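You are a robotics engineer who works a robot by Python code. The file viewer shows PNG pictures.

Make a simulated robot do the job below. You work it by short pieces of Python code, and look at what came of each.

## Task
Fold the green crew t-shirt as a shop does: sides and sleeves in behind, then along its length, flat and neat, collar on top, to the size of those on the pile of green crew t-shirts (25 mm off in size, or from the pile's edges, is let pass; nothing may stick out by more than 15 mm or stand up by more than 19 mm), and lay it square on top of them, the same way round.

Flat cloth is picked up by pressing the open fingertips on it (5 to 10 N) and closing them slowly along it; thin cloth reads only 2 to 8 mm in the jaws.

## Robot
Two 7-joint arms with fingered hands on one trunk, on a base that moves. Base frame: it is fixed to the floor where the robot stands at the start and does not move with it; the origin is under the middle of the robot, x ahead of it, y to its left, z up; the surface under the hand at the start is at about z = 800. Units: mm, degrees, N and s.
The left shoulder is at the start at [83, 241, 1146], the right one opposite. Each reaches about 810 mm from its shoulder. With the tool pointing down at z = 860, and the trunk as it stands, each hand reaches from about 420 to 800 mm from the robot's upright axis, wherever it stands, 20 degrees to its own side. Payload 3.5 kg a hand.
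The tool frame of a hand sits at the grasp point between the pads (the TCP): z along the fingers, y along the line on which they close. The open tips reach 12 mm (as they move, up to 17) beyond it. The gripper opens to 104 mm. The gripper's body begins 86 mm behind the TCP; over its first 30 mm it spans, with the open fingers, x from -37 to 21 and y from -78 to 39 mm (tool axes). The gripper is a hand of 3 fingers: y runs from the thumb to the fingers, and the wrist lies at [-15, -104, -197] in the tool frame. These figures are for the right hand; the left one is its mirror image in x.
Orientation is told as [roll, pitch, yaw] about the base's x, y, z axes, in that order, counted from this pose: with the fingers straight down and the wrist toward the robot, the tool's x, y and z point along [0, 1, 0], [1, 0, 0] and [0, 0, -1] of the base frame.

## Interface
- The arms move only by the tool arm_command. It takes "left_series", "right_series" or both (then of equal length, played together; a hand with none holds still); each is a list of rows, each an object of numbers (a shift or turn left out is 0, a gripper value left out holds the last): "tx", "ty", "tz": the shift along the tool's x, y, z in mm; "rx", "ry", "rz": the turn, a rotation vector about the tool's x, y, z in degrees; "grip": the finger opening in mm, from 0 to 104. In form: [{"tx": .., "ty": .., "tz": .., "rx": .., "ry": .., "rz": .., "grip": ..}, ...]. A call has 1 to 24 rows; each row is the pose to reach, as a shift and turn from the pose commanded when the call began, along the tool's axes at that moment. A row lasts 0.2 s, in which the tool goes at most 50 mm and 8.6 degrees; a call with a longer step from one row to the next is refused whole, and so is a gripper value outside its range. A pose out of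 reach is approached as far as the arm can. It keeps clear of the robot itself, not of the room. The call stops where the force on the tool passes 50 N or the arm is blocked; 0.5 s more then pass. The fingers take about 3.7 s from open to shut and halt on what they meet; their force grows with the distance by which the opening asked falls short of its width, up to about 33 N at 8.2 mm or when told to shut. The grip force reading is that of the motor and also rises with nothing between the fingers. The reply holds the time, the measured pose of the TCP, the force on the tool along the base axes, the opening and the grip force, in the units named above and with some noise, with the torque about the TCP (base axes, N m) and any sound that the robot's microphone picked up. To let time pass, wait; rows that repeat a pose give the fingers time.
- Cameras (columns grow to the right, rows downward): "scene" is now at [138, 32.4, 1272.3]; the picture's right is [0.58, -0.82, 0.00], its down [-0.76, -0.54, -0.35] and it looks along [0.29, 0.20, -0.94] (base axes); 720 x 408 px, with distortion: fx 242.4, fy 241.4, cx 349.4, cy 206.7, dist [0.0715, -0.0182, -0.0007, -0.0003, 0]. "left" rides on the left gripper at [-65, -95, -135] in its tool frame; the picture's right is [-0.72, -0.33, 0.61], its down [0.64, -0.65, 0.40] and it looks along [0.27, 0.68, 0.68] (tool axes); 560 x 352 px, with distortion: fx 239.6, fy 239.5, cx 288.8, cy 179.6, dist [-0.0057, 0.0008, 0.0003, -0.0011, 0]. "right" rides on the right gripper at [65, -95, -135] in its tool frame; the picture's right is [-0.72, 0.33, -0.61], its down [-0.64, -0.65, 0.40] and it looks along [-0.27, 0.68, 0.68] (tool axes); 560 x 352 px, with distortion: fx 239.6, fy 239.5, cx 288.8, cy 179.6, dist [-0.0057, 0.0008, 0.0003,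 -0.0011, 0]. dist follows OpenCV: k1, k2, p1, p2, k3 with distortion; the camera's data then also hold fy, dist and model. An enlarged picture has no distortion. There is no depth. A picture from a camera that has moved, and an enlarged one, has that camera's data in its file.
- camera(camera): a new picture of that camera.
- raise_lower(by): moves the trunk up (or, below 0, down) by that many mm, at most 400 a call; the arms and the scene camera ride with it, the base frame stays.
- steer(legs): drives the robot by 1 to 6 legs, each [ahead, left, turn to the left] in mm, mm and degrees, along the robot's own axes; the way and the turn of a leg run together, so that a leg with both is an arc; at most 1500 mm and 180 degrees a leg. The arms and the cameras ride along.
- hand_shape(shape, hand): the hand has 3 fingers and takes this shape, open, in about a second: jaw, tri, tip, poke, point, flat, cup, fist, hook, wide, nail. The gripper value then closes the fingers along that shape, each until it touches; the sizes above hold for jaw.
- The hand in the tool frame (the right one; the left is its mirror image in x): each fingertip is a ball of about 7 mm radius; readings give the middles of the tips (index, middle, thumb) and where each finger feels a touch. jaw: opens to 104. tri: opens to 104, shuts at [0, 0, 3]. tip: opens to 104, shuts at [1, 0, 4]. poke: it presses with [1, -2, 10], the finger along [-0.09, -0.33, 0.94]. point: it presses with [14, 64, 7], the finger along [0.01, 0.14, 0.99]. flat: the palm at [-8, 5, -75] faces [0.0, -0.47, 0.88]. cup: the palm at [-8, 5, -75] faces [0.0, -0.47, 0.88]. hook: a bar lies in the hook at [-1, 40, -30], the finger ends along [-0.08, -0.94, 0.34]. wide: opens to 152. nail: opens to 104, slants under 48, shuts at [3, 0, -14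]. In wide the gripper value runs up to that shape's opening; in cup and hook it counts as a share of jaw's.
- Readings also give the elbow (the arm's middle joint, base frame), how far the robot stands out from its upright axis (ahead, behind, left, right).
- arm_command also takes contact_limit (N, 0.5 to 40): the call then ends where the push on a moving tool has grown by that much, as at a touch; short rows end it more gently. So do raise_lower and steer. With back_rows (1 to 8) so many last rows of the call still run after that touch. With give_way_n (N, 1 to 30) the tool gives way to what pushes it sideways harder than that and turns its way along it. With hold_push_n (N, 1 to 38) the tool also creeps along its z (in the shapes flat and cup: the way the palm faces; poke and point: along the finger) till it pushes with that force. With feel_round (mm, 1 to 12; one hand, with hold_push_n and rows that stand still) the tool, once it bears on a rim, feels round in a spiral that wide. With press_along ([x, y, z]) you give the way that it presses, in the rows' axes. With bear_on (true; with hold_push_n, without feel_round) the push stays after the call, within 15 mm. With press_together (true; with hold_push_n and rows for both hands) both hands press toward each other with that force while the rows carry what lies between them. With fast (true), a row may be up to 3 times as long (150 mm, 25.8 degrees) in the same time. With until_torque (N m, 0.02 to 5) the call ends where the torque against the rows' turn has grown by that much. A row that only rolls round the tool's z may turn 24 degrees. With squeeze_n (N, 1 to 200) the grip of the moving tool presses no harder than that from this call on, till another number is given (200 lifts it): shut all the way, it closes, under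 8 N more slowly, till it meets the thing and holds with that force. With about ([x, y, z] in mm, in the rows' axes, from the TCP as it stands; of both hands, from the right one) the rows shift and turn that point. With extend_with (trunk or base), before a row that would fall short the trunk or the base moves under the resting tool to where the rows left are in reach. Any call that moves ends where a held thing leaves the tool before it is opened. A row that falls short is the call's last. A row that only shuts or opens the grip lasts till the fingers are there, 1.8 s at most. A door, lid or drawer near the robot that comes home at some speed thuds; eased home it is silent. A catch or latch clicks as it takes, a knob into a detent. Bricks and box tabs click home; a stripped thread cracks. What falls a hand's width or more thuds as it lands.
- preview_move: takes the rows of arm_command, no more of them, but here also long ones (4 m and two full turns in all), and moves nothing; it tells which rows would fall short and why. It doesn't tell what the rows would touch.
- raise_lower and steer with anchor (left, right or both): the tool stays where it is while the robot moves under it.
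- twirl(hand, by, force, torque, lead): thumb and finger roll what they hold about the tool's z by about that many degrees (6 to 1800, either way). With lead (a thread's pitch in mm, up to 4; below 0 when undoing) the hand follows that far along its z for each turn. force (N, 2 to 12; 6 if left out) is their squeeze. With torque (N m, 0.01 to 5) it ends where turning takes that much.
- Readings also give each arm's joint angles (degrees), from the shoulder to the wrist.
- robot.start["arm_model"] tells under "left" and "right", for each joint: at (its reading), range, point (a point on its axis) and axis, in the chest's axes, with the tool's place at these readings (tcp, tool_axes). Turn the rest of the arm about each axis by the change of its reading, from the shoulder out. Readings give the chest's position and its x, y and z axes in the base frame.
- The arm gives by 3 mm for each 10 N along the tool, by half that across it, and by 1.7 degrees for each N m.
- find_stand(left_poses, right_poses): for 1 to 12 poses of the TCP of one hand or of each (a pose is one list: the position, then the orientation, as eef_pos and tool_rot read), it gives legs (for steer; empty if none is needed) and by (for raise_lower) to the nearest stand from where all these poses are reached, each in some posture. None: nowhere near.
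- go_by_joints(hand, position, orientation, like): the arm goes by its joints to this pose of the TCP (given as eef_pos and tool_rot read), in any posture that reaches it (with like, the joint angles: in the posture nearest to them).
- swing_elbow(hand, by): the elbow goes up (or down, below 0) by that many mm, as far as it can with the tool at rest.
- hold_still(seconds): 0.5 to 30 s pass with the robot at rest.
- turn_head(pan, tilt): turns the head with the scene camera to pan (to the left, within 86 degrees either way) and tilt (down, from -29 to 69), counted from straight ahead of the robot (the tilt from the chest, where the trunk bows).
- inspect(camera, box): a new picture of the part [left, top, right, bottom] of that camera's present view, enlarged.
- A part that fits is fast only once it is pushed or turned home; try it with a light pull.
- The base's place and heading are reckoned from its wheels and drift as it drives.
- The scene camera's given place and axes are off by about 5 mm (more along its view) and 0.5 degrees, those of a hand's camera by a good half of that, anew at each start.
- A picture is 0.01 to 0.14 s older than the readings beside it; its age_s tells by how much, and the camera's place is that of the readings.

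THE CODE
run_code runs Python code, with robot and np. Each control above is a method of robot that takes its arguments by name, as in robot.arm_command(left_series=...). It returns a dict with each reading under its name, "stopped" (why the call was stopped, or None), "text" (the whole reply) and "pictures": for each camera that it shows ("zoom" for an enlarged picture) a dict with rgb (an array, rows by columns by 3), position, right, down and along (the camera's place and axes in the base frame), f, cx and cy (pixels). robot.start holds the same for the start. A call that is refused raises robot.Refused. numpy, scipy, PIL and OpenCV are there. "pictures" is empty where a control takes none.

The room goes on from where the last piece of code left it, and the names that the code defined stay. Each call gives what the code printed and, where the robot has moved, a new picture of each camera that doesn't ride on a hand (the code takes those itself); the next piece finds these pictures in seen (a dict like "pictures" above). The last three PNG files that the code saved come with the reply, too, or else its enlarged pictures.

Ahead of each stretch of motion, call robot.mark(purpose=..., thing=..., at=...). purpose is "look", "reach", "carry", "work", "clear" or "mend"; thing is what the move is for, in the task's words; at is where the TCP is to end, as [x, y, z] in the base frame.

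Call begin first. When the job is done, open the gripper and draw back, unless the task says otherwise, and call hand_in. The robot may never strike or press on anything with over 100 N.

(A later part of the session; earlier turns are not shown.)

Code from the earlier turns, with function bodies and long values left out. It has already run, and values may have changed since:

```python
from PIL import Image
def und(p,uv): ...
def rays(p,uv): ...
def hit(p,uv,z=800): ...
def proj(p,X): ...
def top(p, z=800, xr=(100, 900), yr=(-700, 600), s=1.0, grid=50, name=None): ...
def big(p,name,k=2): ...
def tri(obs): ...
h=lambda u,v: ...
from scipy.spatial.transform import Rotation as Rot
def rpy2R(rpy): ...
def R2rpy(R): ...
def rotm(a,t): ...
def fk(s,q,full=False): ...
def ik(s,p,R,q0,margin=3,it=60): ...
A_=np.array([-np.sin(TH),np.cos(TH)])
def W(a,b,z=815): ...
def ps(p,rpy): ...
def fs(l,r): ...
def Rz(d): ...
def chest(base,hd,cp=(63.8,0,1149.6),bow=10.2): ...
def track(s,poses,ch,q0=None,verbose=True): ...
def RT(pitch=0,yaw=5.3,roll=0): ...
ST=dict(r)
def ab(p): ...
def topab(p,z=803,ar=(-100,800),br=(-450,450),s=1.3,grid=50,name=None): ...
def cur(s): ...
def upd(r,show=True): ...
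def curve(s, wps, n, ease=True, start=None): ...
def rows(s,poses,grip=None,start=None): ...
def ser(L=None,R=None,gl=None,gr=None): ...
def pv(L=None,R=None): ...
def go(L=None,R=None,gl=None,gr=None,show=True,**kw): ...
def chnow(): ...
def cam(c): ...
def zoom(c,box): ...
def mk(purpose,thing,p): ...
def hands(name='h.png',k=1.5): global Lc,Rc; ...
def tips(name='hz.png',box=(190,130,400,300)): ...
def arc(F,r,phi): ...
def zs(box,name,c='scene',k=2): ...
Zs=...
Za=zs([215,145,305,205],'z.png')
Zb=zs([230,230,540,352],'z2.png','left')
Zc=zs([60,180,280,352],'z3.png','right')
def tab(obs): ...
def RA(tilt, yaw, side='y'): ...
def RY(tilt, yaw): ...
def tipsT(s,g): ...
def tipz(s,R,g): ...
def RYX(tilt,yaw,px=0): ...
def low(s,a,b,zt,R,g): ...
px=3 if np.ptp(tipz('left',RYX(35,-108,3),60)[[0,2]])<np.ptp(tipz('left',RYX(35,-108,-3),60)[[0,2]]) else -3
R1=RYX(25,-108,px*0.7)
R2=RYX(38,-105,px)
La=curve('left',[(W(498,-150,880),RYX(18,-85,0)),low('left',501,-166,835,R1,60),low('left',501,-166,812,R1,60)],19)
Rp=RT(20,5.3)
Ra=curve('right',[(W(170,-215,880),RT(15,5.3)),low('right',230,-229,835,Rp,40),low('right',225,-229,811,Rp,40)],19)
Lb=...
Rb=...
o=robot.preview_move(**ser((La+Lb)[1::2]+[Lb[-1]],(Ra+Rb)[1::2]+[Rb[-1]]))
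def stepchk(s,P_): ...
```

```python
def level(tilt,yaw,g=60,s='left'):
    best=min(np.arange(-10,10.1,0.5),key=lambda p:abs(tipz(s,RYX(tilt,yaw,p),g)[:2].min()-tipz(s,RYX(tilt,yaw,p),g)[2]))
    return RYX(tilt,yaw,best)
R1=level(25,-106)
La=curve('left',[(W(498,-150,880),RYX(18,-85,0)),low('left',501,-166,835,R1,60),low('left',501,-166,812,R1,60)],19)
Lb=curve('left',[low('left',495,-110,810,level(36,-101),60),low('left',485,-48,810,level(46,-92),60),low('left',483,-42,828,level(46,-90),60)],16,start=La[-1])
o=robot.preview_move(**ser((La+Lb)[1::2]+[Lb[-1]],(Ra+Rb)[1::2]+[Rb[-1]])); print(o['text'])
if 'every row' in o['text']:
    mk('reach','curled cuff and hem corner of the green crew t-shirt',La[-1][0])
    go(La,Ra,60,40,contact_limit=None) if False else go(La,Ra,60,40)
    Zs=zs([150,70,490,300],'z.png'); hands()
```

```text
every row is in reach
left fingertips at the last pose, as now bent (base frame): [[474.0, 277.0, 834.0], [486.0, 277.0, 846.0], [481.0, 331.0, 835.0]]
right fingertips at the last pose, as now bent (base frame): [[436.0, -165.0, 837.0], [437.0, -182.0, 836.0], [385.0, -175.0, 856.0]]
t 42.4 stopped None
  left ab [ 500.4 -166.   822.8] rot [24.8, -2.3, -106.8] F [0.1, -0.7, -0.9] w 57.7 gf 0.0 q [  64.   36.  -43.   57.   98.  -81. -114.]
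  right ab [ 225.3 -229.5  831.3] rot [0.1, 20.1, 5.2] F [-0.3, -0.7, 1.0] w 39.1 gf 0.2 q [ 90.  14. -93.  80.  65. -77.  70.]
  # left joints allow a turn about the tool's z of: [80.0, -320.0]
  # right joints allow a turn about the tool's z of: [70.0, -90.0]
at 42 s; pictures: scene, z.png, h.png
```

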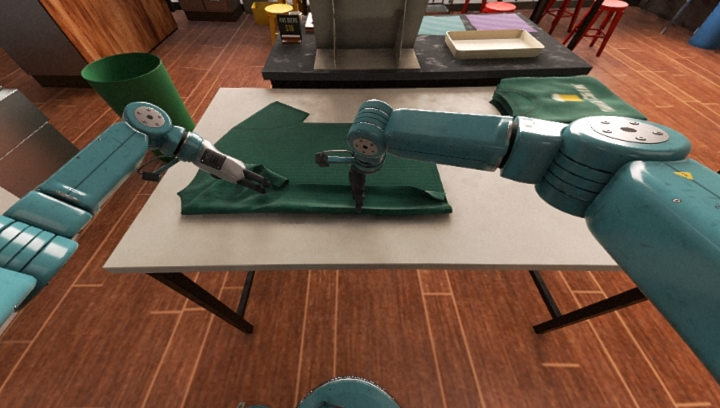

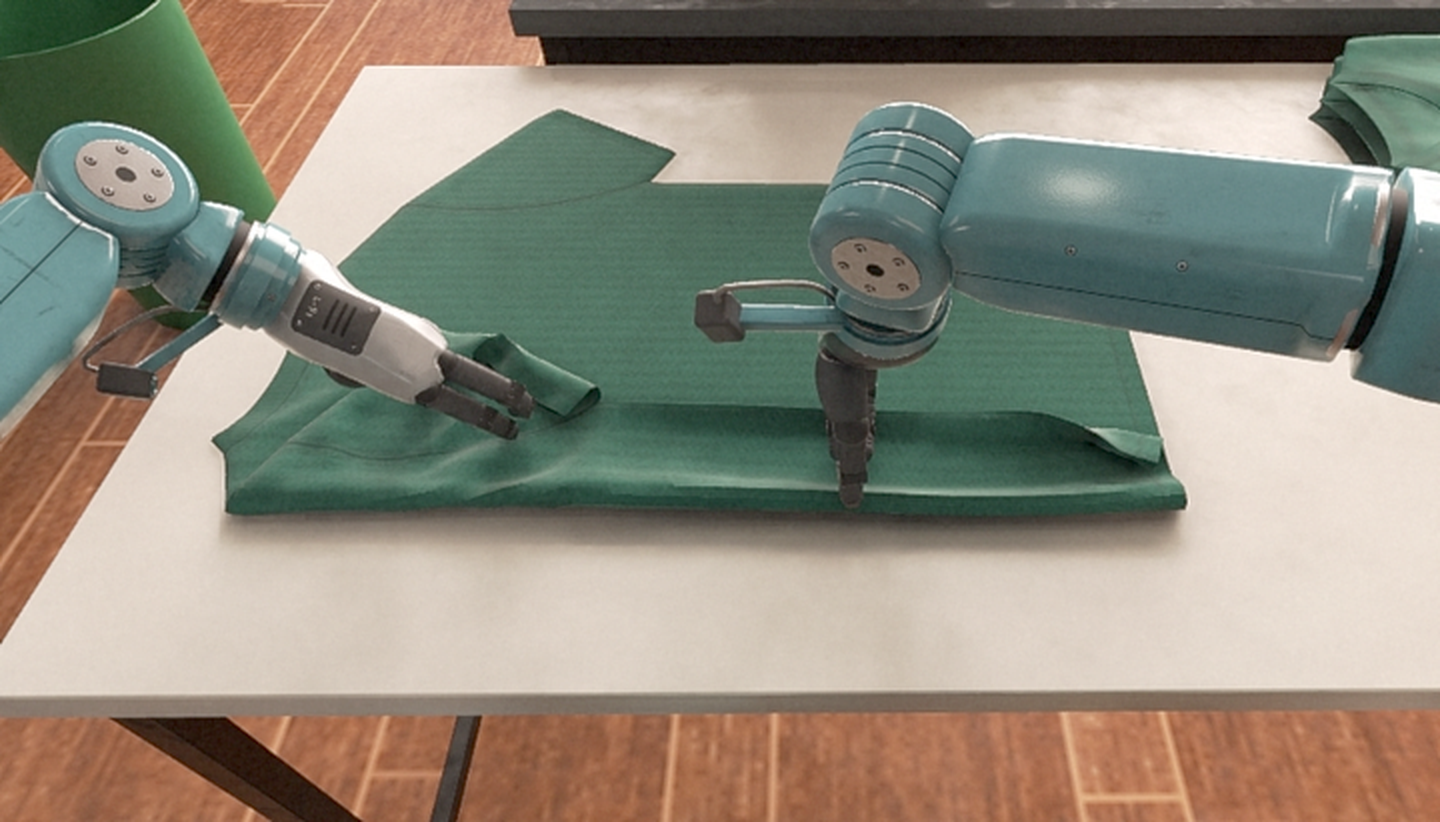

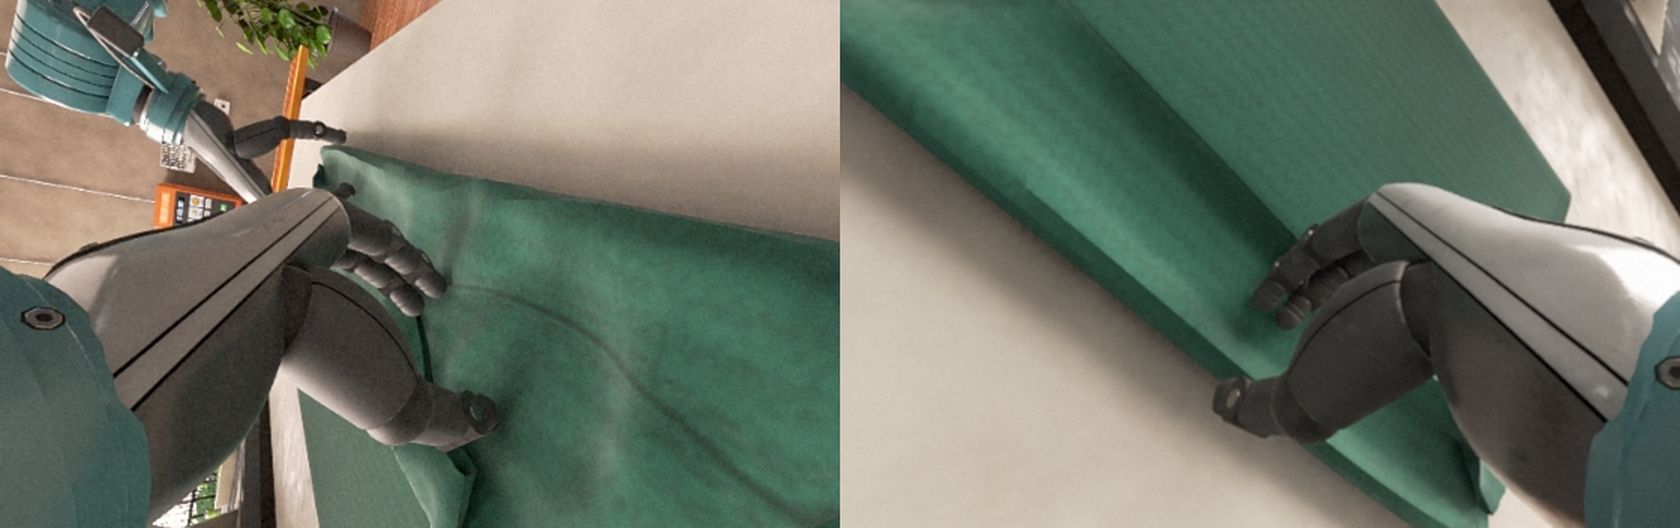

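```python
mk('work','stroke the cuff and side edge of the green crew t-shirt flat',Lb[-1][0])
go(Lb,Rb)
Zs=zs([150,70,490,300],'z.png'); hands(); topab(Zs,name='t.png',br=(-400,350))
```

```text
t 46.1 stopped None
  left ab [483.  -42.2 840.1] rot [46.3, -3.9, -94.2] F [0.5, 0.2, -2.1] w 58.0 gf 0.0 q [  69.   22.  -34.   33.   97.  -62. -134.]
  right ab [  14.1 -149.4  850.1] rot [0.1, 20.1, 5.2] F [-0.8, -1.0, 0.4] w 39.1 gf 0.0 q [ 92.  34. -91.  68.  76. -69.  37.]
  # left joints allow a turn about the tool's z of: [20.0, -70.0]
  # right joints allow a turn about the tool's z of: [70.0, -50.0]
at 46 s; pictures: scene, z.png, h.png, t.png
```

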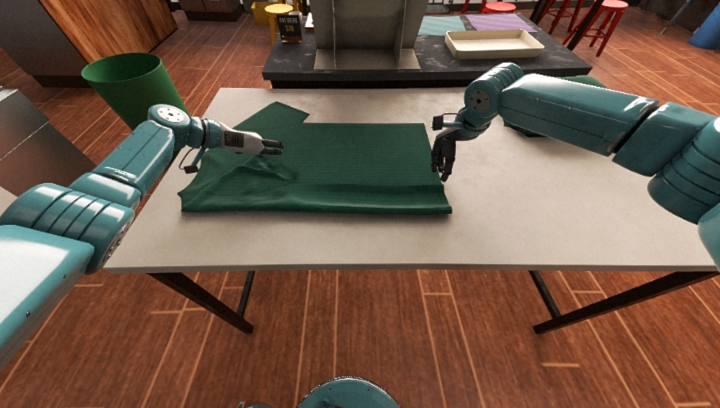

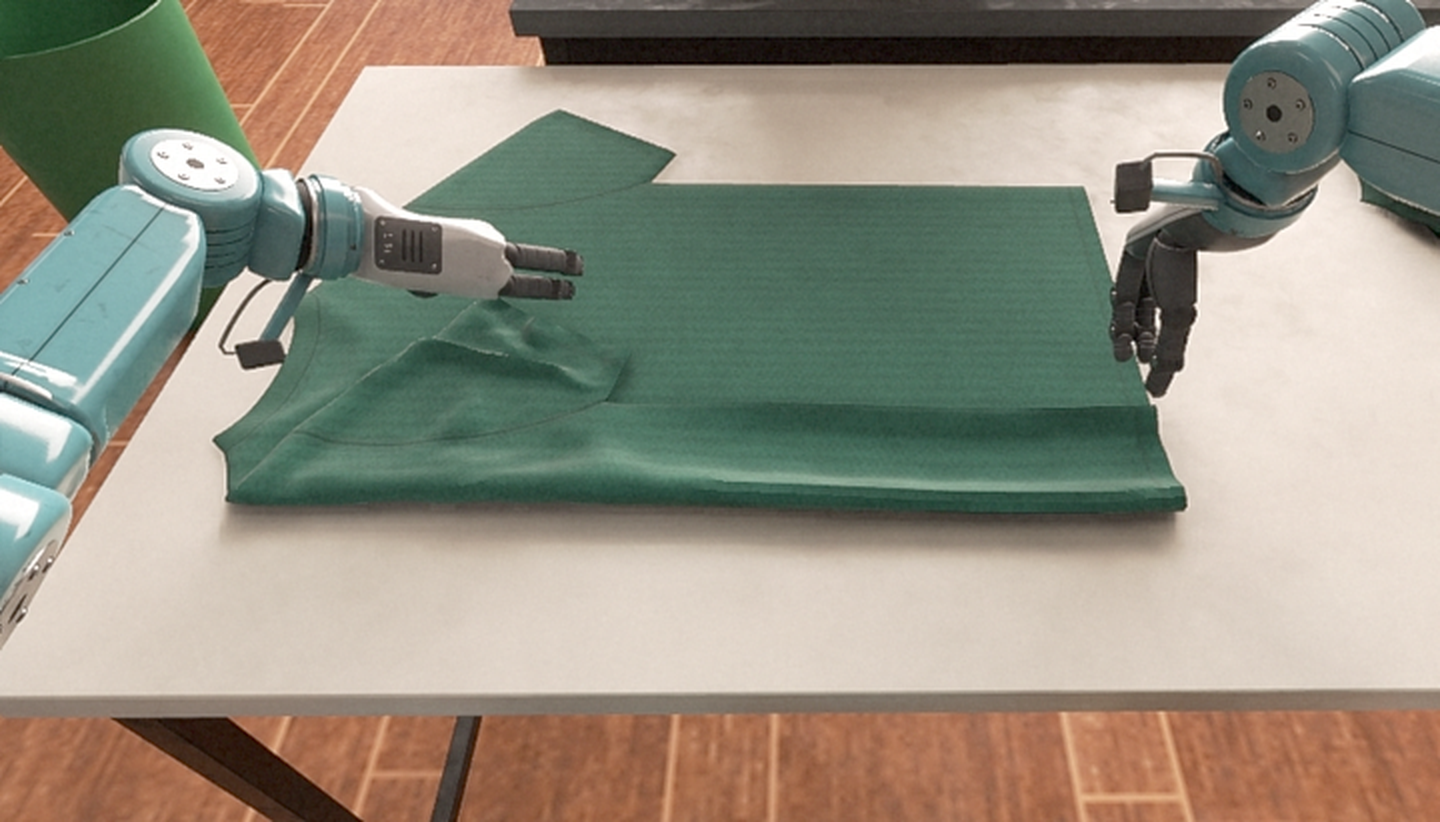

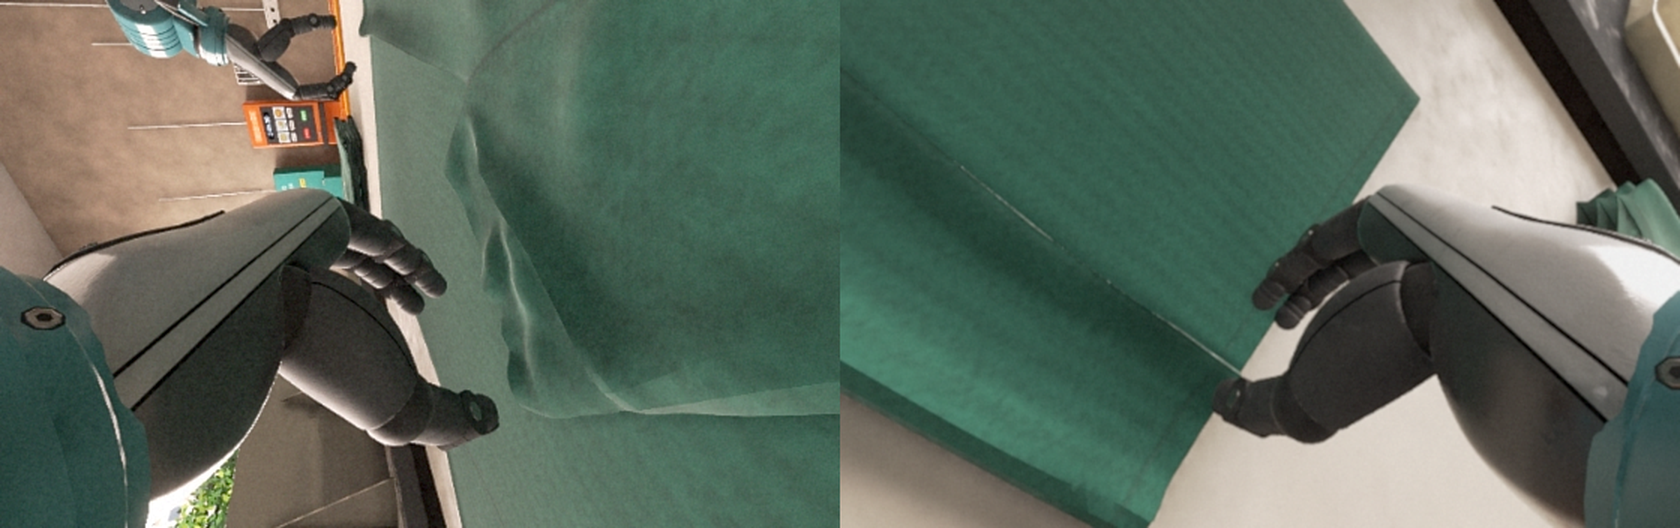

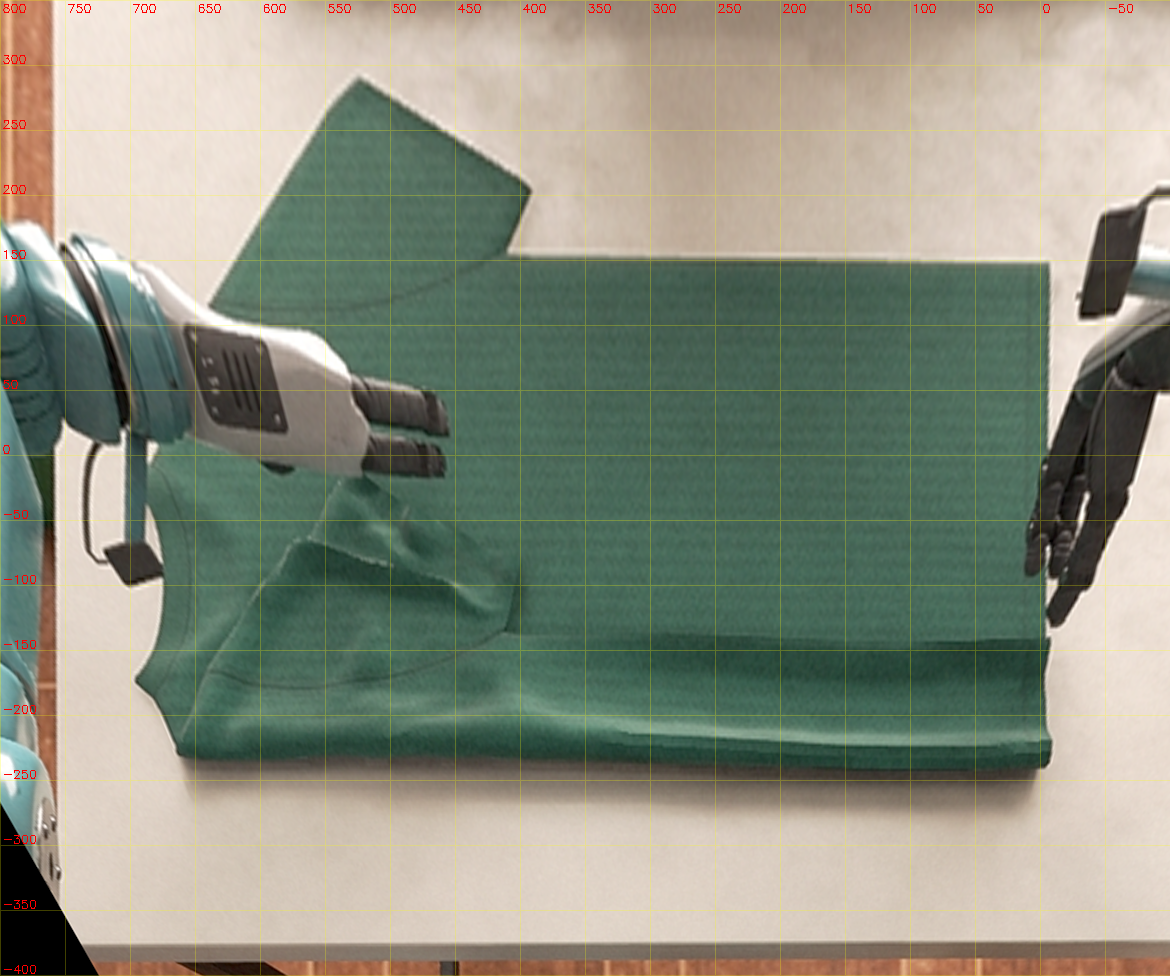

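```python
fs([ps(W(478,222,813),[0,0,-25]),ps(W(478,-105,835),[0,0,25])],[ps(W(18,122,813),[0,0,5]),ps(W(18,-15,830),[0,0,5])])
fs([ps(W(478,222,813),[0,0,-25])],[ps(W(18,122,813),[0,0,5])])
fs([ps(W(490,232,813),[0,0,5])],[ps(W(18,122,813),[0,0,5])])
for bb,aa in [(-545,245),(-500,245),(-480,260)]:
    print(bb,aa)
    ch=chest(W(aa,bb)[:2],5.3)
    track('left',[(W(478,222,813),RT(0,-25)),(W(478,-105,835),RT(0,25)),(W(490,-160,822),RT(10,25))],ch)
    track('right',[(W(18,122,813),RT(0,5)),(W(18,-70,822),RT(10,5))],ch)
```

```text
legs: [[300.0, 75.0, 0.0]]
by: 0.0
legs: [[300.0, 75.0, 0.0], [0.0, 0.0, -15.0]]
by: 0.0
legs: [[300.0, 0.0, 0.0], [0.0, 0.0, -15.0]]
by: 0.0
-545 245
l [740. 323. 813.] [  0.   0. -25.] err 29.8 [ 85.   7. -52.   5.  78. -45. -45.] elbow [ 352.  307. 1083.]
l [414. 293. 835.] [ 0.  0. 25.] err 213.2 [ 86.  -6. -73.   5.  50. -92.  35.] elbow [ 352.  234. 1079.]
l [358. 300. 822.] [-0. 10. 25.] err 224.2 [ 82.   1. -64.   5.  53. -96.  23.] elbow [ 350.  272. 1062.]
r [ 683. -144.  813.] [0. 0. 5.] err 0.0 [ 87.  35. -95.  74.  52. -50.  55.] elbow [ 371. -338. 1084.]
r [ 492. -162.  822.] [ 0. 10.  5.] err 0.1 [ 87.  56. -97. 120.  48. -68.  73.] elbow [ 309. -429. 1100.]
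-500 245
l [740. 323. 813.] [  0.   0. -25.] err 0.1 [ 75.  15. -37.  30.  58. -56. -32.] elbow [ 374.  357. 1040.]
l [414. 293. 835.] [ 0.  0. 25.] err 8.2 [  25.   42.  -37.  141.   11. -108.   68.] elbow [169. 469. 925.]
l [358. 300. 822.] [-0. 10. 25.] err 24.4 [  20.   44.  -29.  141.   25. -110.   67.] elbow [147. 477. 927.]
r [ 683. -144.  813.] [0. 0. 5.] err 0.1 [ 87.  42. -96.  89.  46. -54.  64.] elbow [ 399. -367. 1088.]
r [ 492. -162.  822.] [ 0. 10.  5.] err 0.0 [ 86.  61. -99. 130.  44. -71.  79.] elbow [ 336. -440. 1099.]
-480 260
l [740. 323. 813.] [  0.   0. -25.] err 0.1 [ 68.  19. -38.  47.  54. -59. -21.] elbow [ 372.  395. 1012.]
l [414. 293. 835.] [ 0.  0. 25.] err 20.3 [  33.   43.  -48.  141.   13. -112.   77.] elbow [213. 488. 937.]
l [358. 300. 822.] [-0. 10. 25.] err 37.0 [  32.   49.  -46.  141.   30. -110.   80.] elbow [199. 511. 955.]
r [ 683. -144.  813.] [0. 0. 5.] err 0.2 [ 87.  47. -97.  95.  44. -54.  66.] elbow [ 404. -370. 1090.]
r [ 492. -162.  822.] [ 0. 10.  5.] err 0.0 [ 85.  66. -99. 134.  42. -71.  79.] elbow [ 334. -439. 1102.]
at 46 s; pictures: scene
```

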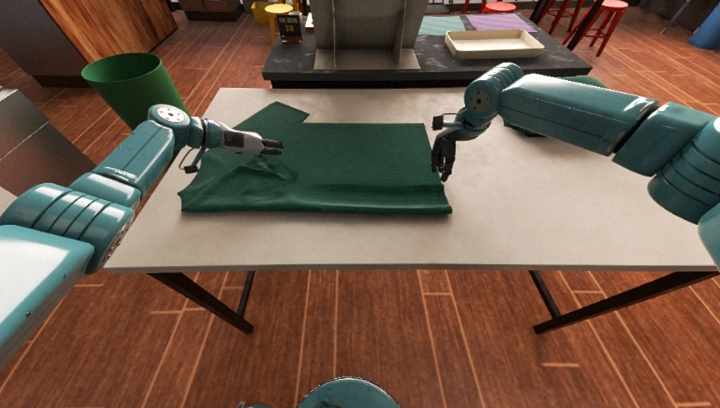

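```python
mk('reach','far sleeve and far hem corner of the green crew t-shirt',W(483,233,840))
r=robot.steer(legs=[[275,0,0]]); upd(r)
print(ST['robot x, y, heading'],ab(ST['robot x, y, heading'][:2]),ST['chest position'])
Sc=cam('scene'); Zs=zs([60,60,560,380],'z.png'); topab(Zs,name='t.png',br=(-400,400))
```

```text
t 48.5 stopped None
  left ab [481.5 228.7 840.6] rot [46.3, -4.0, -94.3] F [0.6, -0.2, -2.6] w 58.0 gf 0.0 q [  69.   22.  -34.   33.   97.  -62. -134.]
  right ab [ 12.8 120.8 850. ] rot [0.1, 20.1, 5.1] F [-0.2, -1.5, 0.6] w 39.1 gf 0.0 q [ 92.  34. -91.  68.  76. -69.  37.]
[45.1, 32.4, 4.7] [ 252.36058025 -496.71290253] [106.1, 34.9, 1150.0]
at 48 s; pictures: scene, z.png, t.png
```

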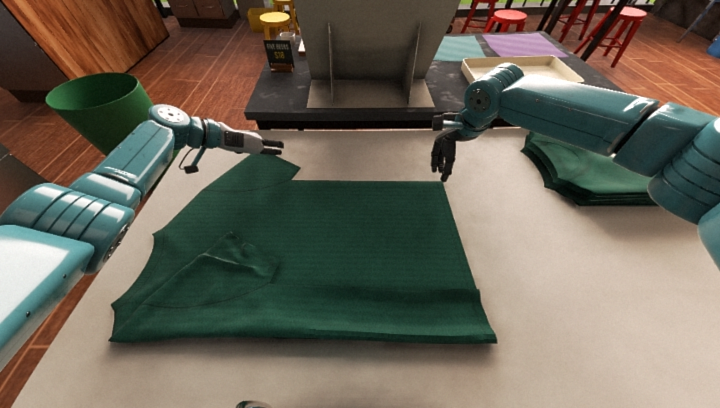

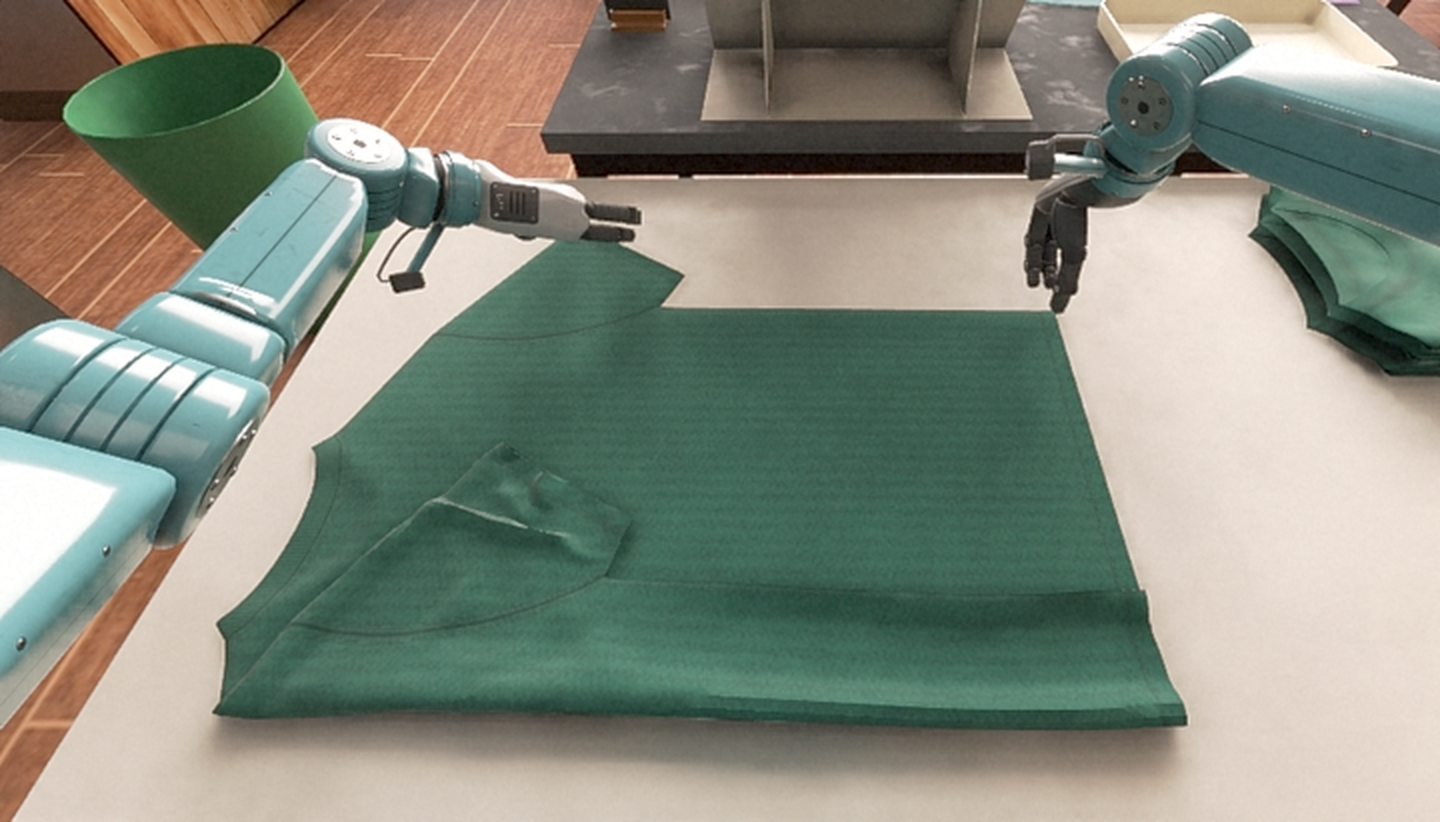

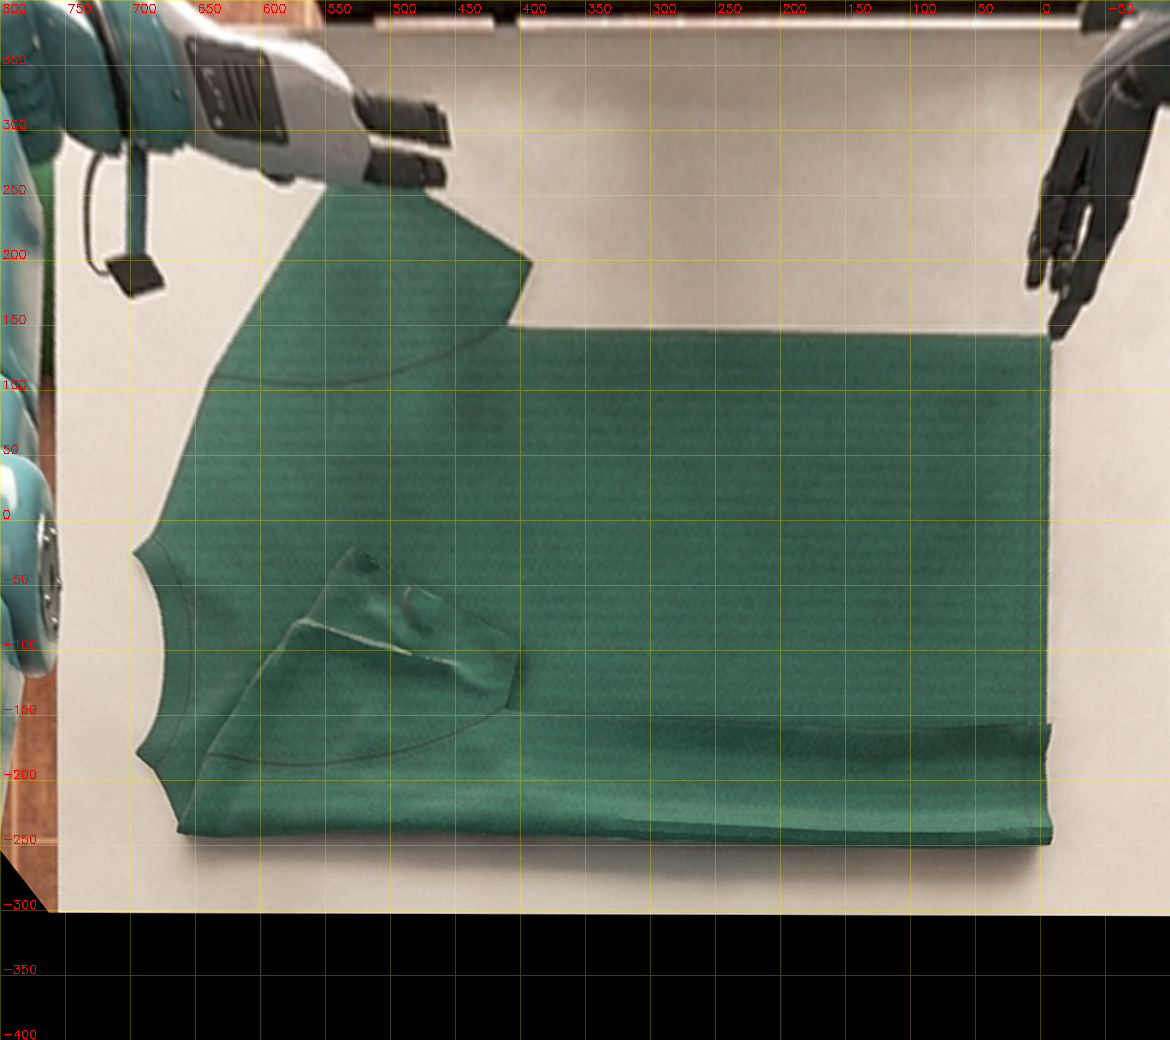

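```python
L=curve('left',[(W(478,224,850),RT(0,-26))],12); R=curve('right',[(W(19,117,845),RT(0,5.3))],12)
print(stepchk('left',L))
o=robot.preview_move(**ser(L,R)); print(o['text'].split('\n')[0])
if 'every row' in o['text']:
    mk('reach','far sleeve and far hem corner of the green crew t-shirt',W(478,224,813))
    go(L,R,33,33)
    Lc=cam('left');Rc=cam('right')
    t1=topab(Lc,ar=(350,600),br=(110,330),s=3,grid=25);t2=topab(Rc,ar=(-70,180),br=(0,220),s=3,grid=25)
    Image.fromarray(np.hstack([t1,t2])).save('t.png')
```

```text
(np.float64(1.1776329766105902), np.float64(8.46928338902125))
every row is in reach
t 51.3 stopped None
  left ab [477.8 224.3 849.4] rot [-0.1, 0.1, -25.6] F [-0.3, 0.2, 0.3] w 32.2 gf 0.1 q [ 78.  19. -47.  36.  65. -58. -26.]
  right ab [ 19.1 117.8 844.4] rot [-0.1, -0.1, 5.2] F [0.1, -0.6, 0.0] w 31.3 gf 0.0 q [ 88.  45. -92.  93.  48. -58.  62.]
  # left joints allow a turn about the tool's z of: [0.0, -80.0]
  # right joints allow a turn about the tool's z of: [110.0, -90.0]
at 51 s; pictures: scene, t.png
```

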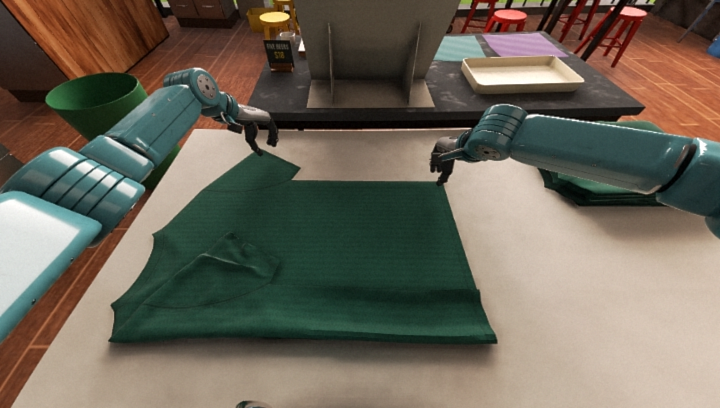

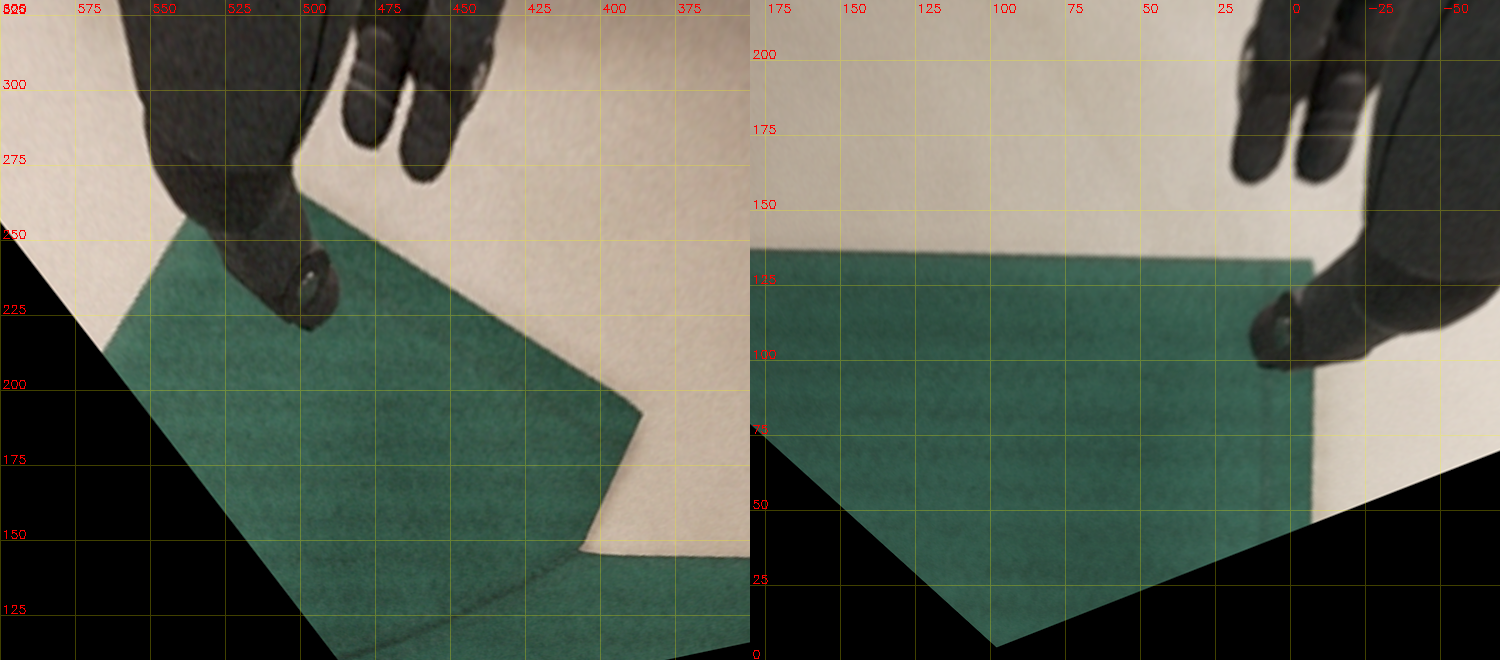

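```python
mk('reach','far sleeve and far hem corner of the green crew t-shirt',W(476,220,813))
go(curve('left',[(W(476,220,820),RT(0,-26))],3),curve('right',[(W(19,113,820),RT(0,5.3))],3),show=False)
r=robot.arm_command(left_series=[{}]*6,right_series=[{}]*6,hold_push_n=6); upd(r)
zl,zr=tips('hz0.png')
ok=all(4<ST[s+'_contact_force'][2]<11 for s in('left','right'))
if ok:
    mk('work','pinch the far sleeve and far hem corner',cur('left')[0])
    gs=[29,25,21,17,13,9,5,0,0]
    rr=[{'grip':x,'ty':-min(13,(33-x)/2)} for x in gs]
    r=robot.arm_command(left_series=rr,right_series=rr,hold_push_n=6); upd(r)
    tips()
    Zs=zs([60,60,560,380],'z.png'); topab(Zs,name='t.png',br=(-300,400))
```

```text
t 54.3 stopped None
  left ab [475.5 221.  813.9] rot [0.0, -0.4, -26.2] F [-0.3, 1.1, 6.5] w 32.9 gf 0.1 q [ 76.  17. -46.  32.  66. -54. -31.]
  right ab [ 19.4 112.7 813.3] rot [0.0, -0.1, 5.3] F [0.7, -1.0, 5.1] w 33.1 gf 0.1 q [ 86.  44. -95.  92.  45. -55.  64.]
  # left joints allow a turn about the tool's z of: [0.0, -80.0]
  # right joints allow a turn about the tool's z of: [110.0, -30.0]
t 56.6 stopped None
  left ab [482.4 209.9 812.3] rot [0.0, -0.3, -26.2] F [1.4, 0.3, 5.9] w 1.2 gf 33.1 q [ 72.  21. -46.  41.  65. -55. -26.]
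  right ab [ 19.9 100.5 812.4] rot [0.3, -0.4, 5.4] F [1.3, -0.3, 6.7] w 4.6 gf 32.7 q [ 85.  46. -94.  95.  43. -55.  66.]
  # left joints allow a turn about the tool's z of: [10.0, -90.0]
  # right joints allow a turn about the tool's z of: [120.0, -30.0]
at 57 s; pictures: scene, hz.png, z.png, t.png
```

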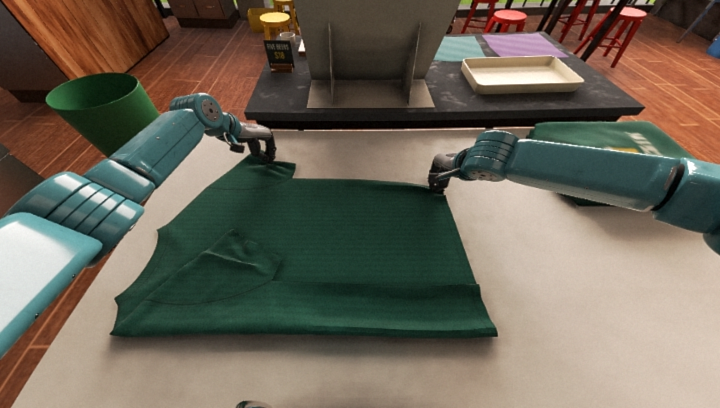

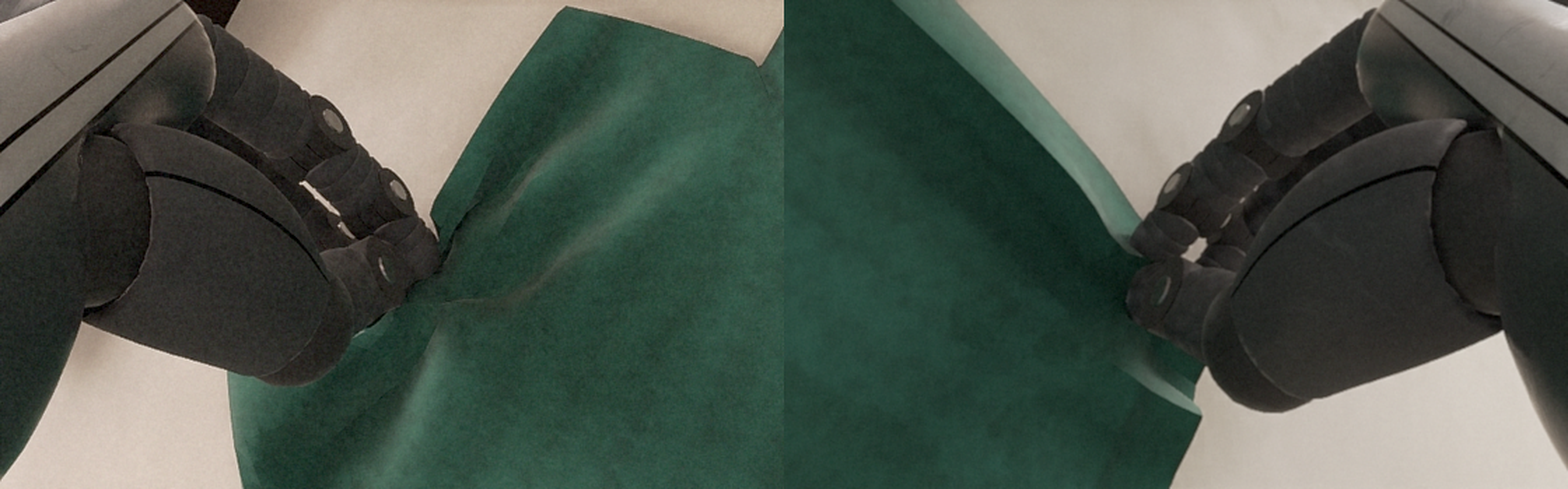

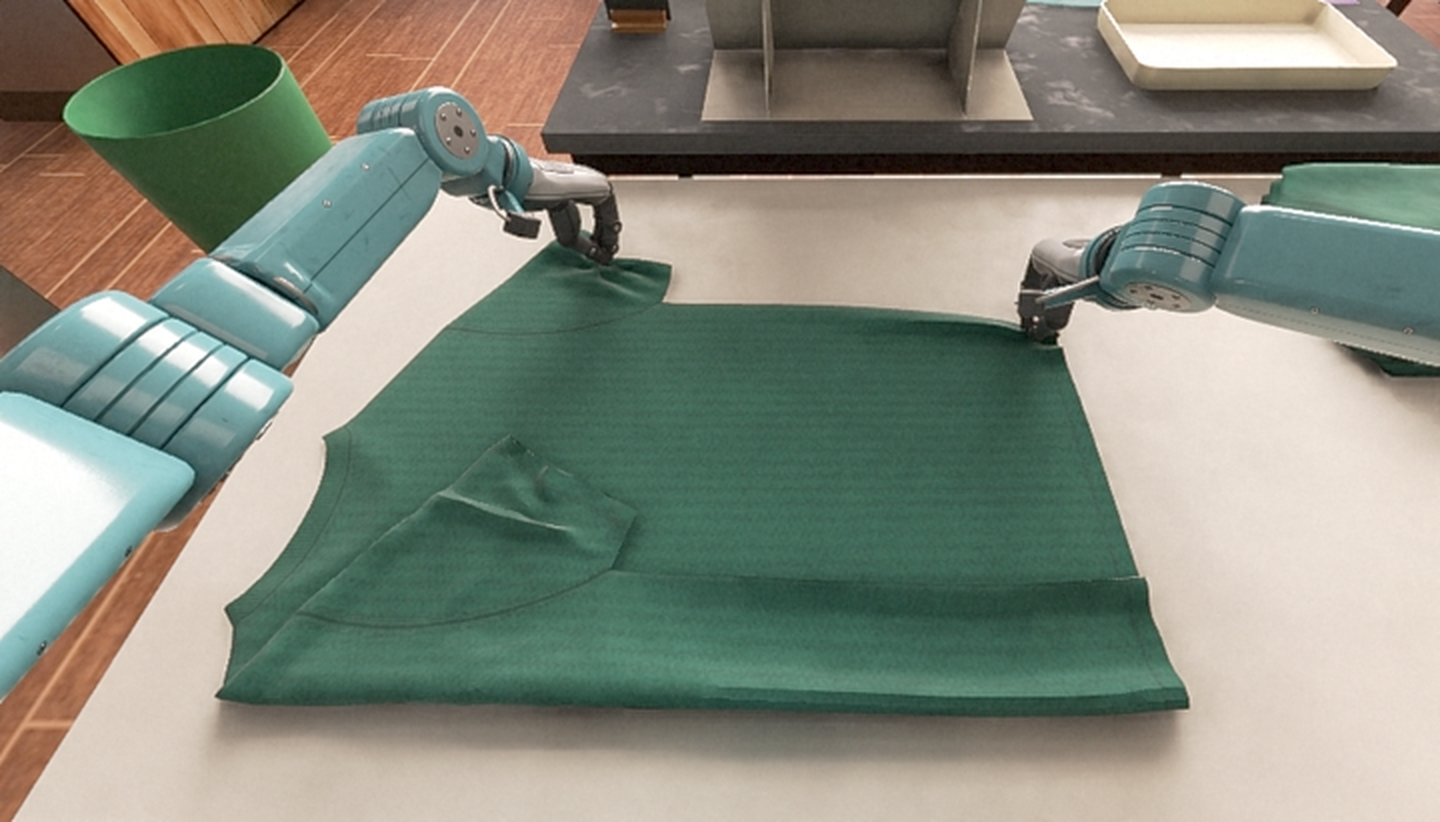

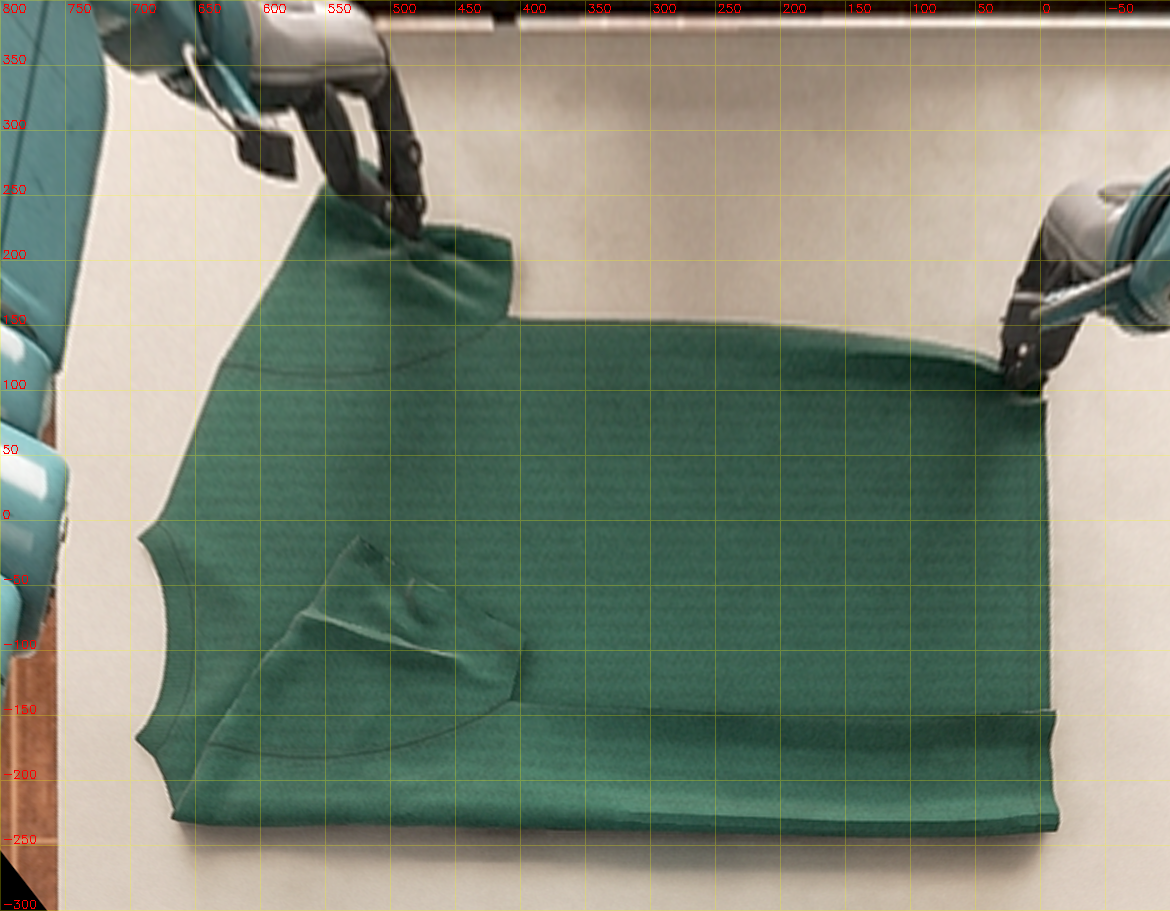

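```python
L=curve('left',[(W(482,208,835),RT(0,-25)),(W(481,196,858),RT(0,-22))],6); R=curve('right',[(W(20,100,826),RT(0,5.3)),(W(20,94,838),RT(-3,5.3))],6)
mk('work','fold the far side and sleeve onto the back',L[-1][0])
go(L,R)
print(ST['left_fingertips'],ST['right_fingertips'])
tips()
Zs=zs([200,100,480,230],'z.png')
Image.open('hz0.png').save('hz1.png')
```

```text
t 57.8 stopped stopped in row 4 (left hand): the held thing left the tool; the commanded pose is now the measured one
  left ab [482.9 205.8 836.3] rot [0.2, 0.0, -24.3] F [-0.3, 0.3, 0.1] w 0.0 gf 30.2 q [ 72.  24. -47.  49.  62. -59. -18.]
  right ab [ 19.1  98.6 825.1] rot [-0.3, -0.2, 5.3] F [0.5, -0.8, -0.4] w 4.1 gf 32.7 q [ 86.  46. -94.  97.  44. -58.  66.]
  # left joints allow a turn about the tool's z of: [20.0, -90.0]
  # right joints allow a turn about the tool's z of: [120.0, -110.0]
  # stopped in row 4 (left hand): the held thing left the tool; the commanded pose is now the measured one
[[-6.7, 5.3, 3.2], [9.2, 1.3, 1.7], [-1.1, 4.1, -2.2]] [[7.1, 7.6, 4.7], [-9.3, 6.3, 2.1], [1.1, -3.9, -0.6]]
at 58 s; pictures: scene, hz.png, z.png, hz1.png
```

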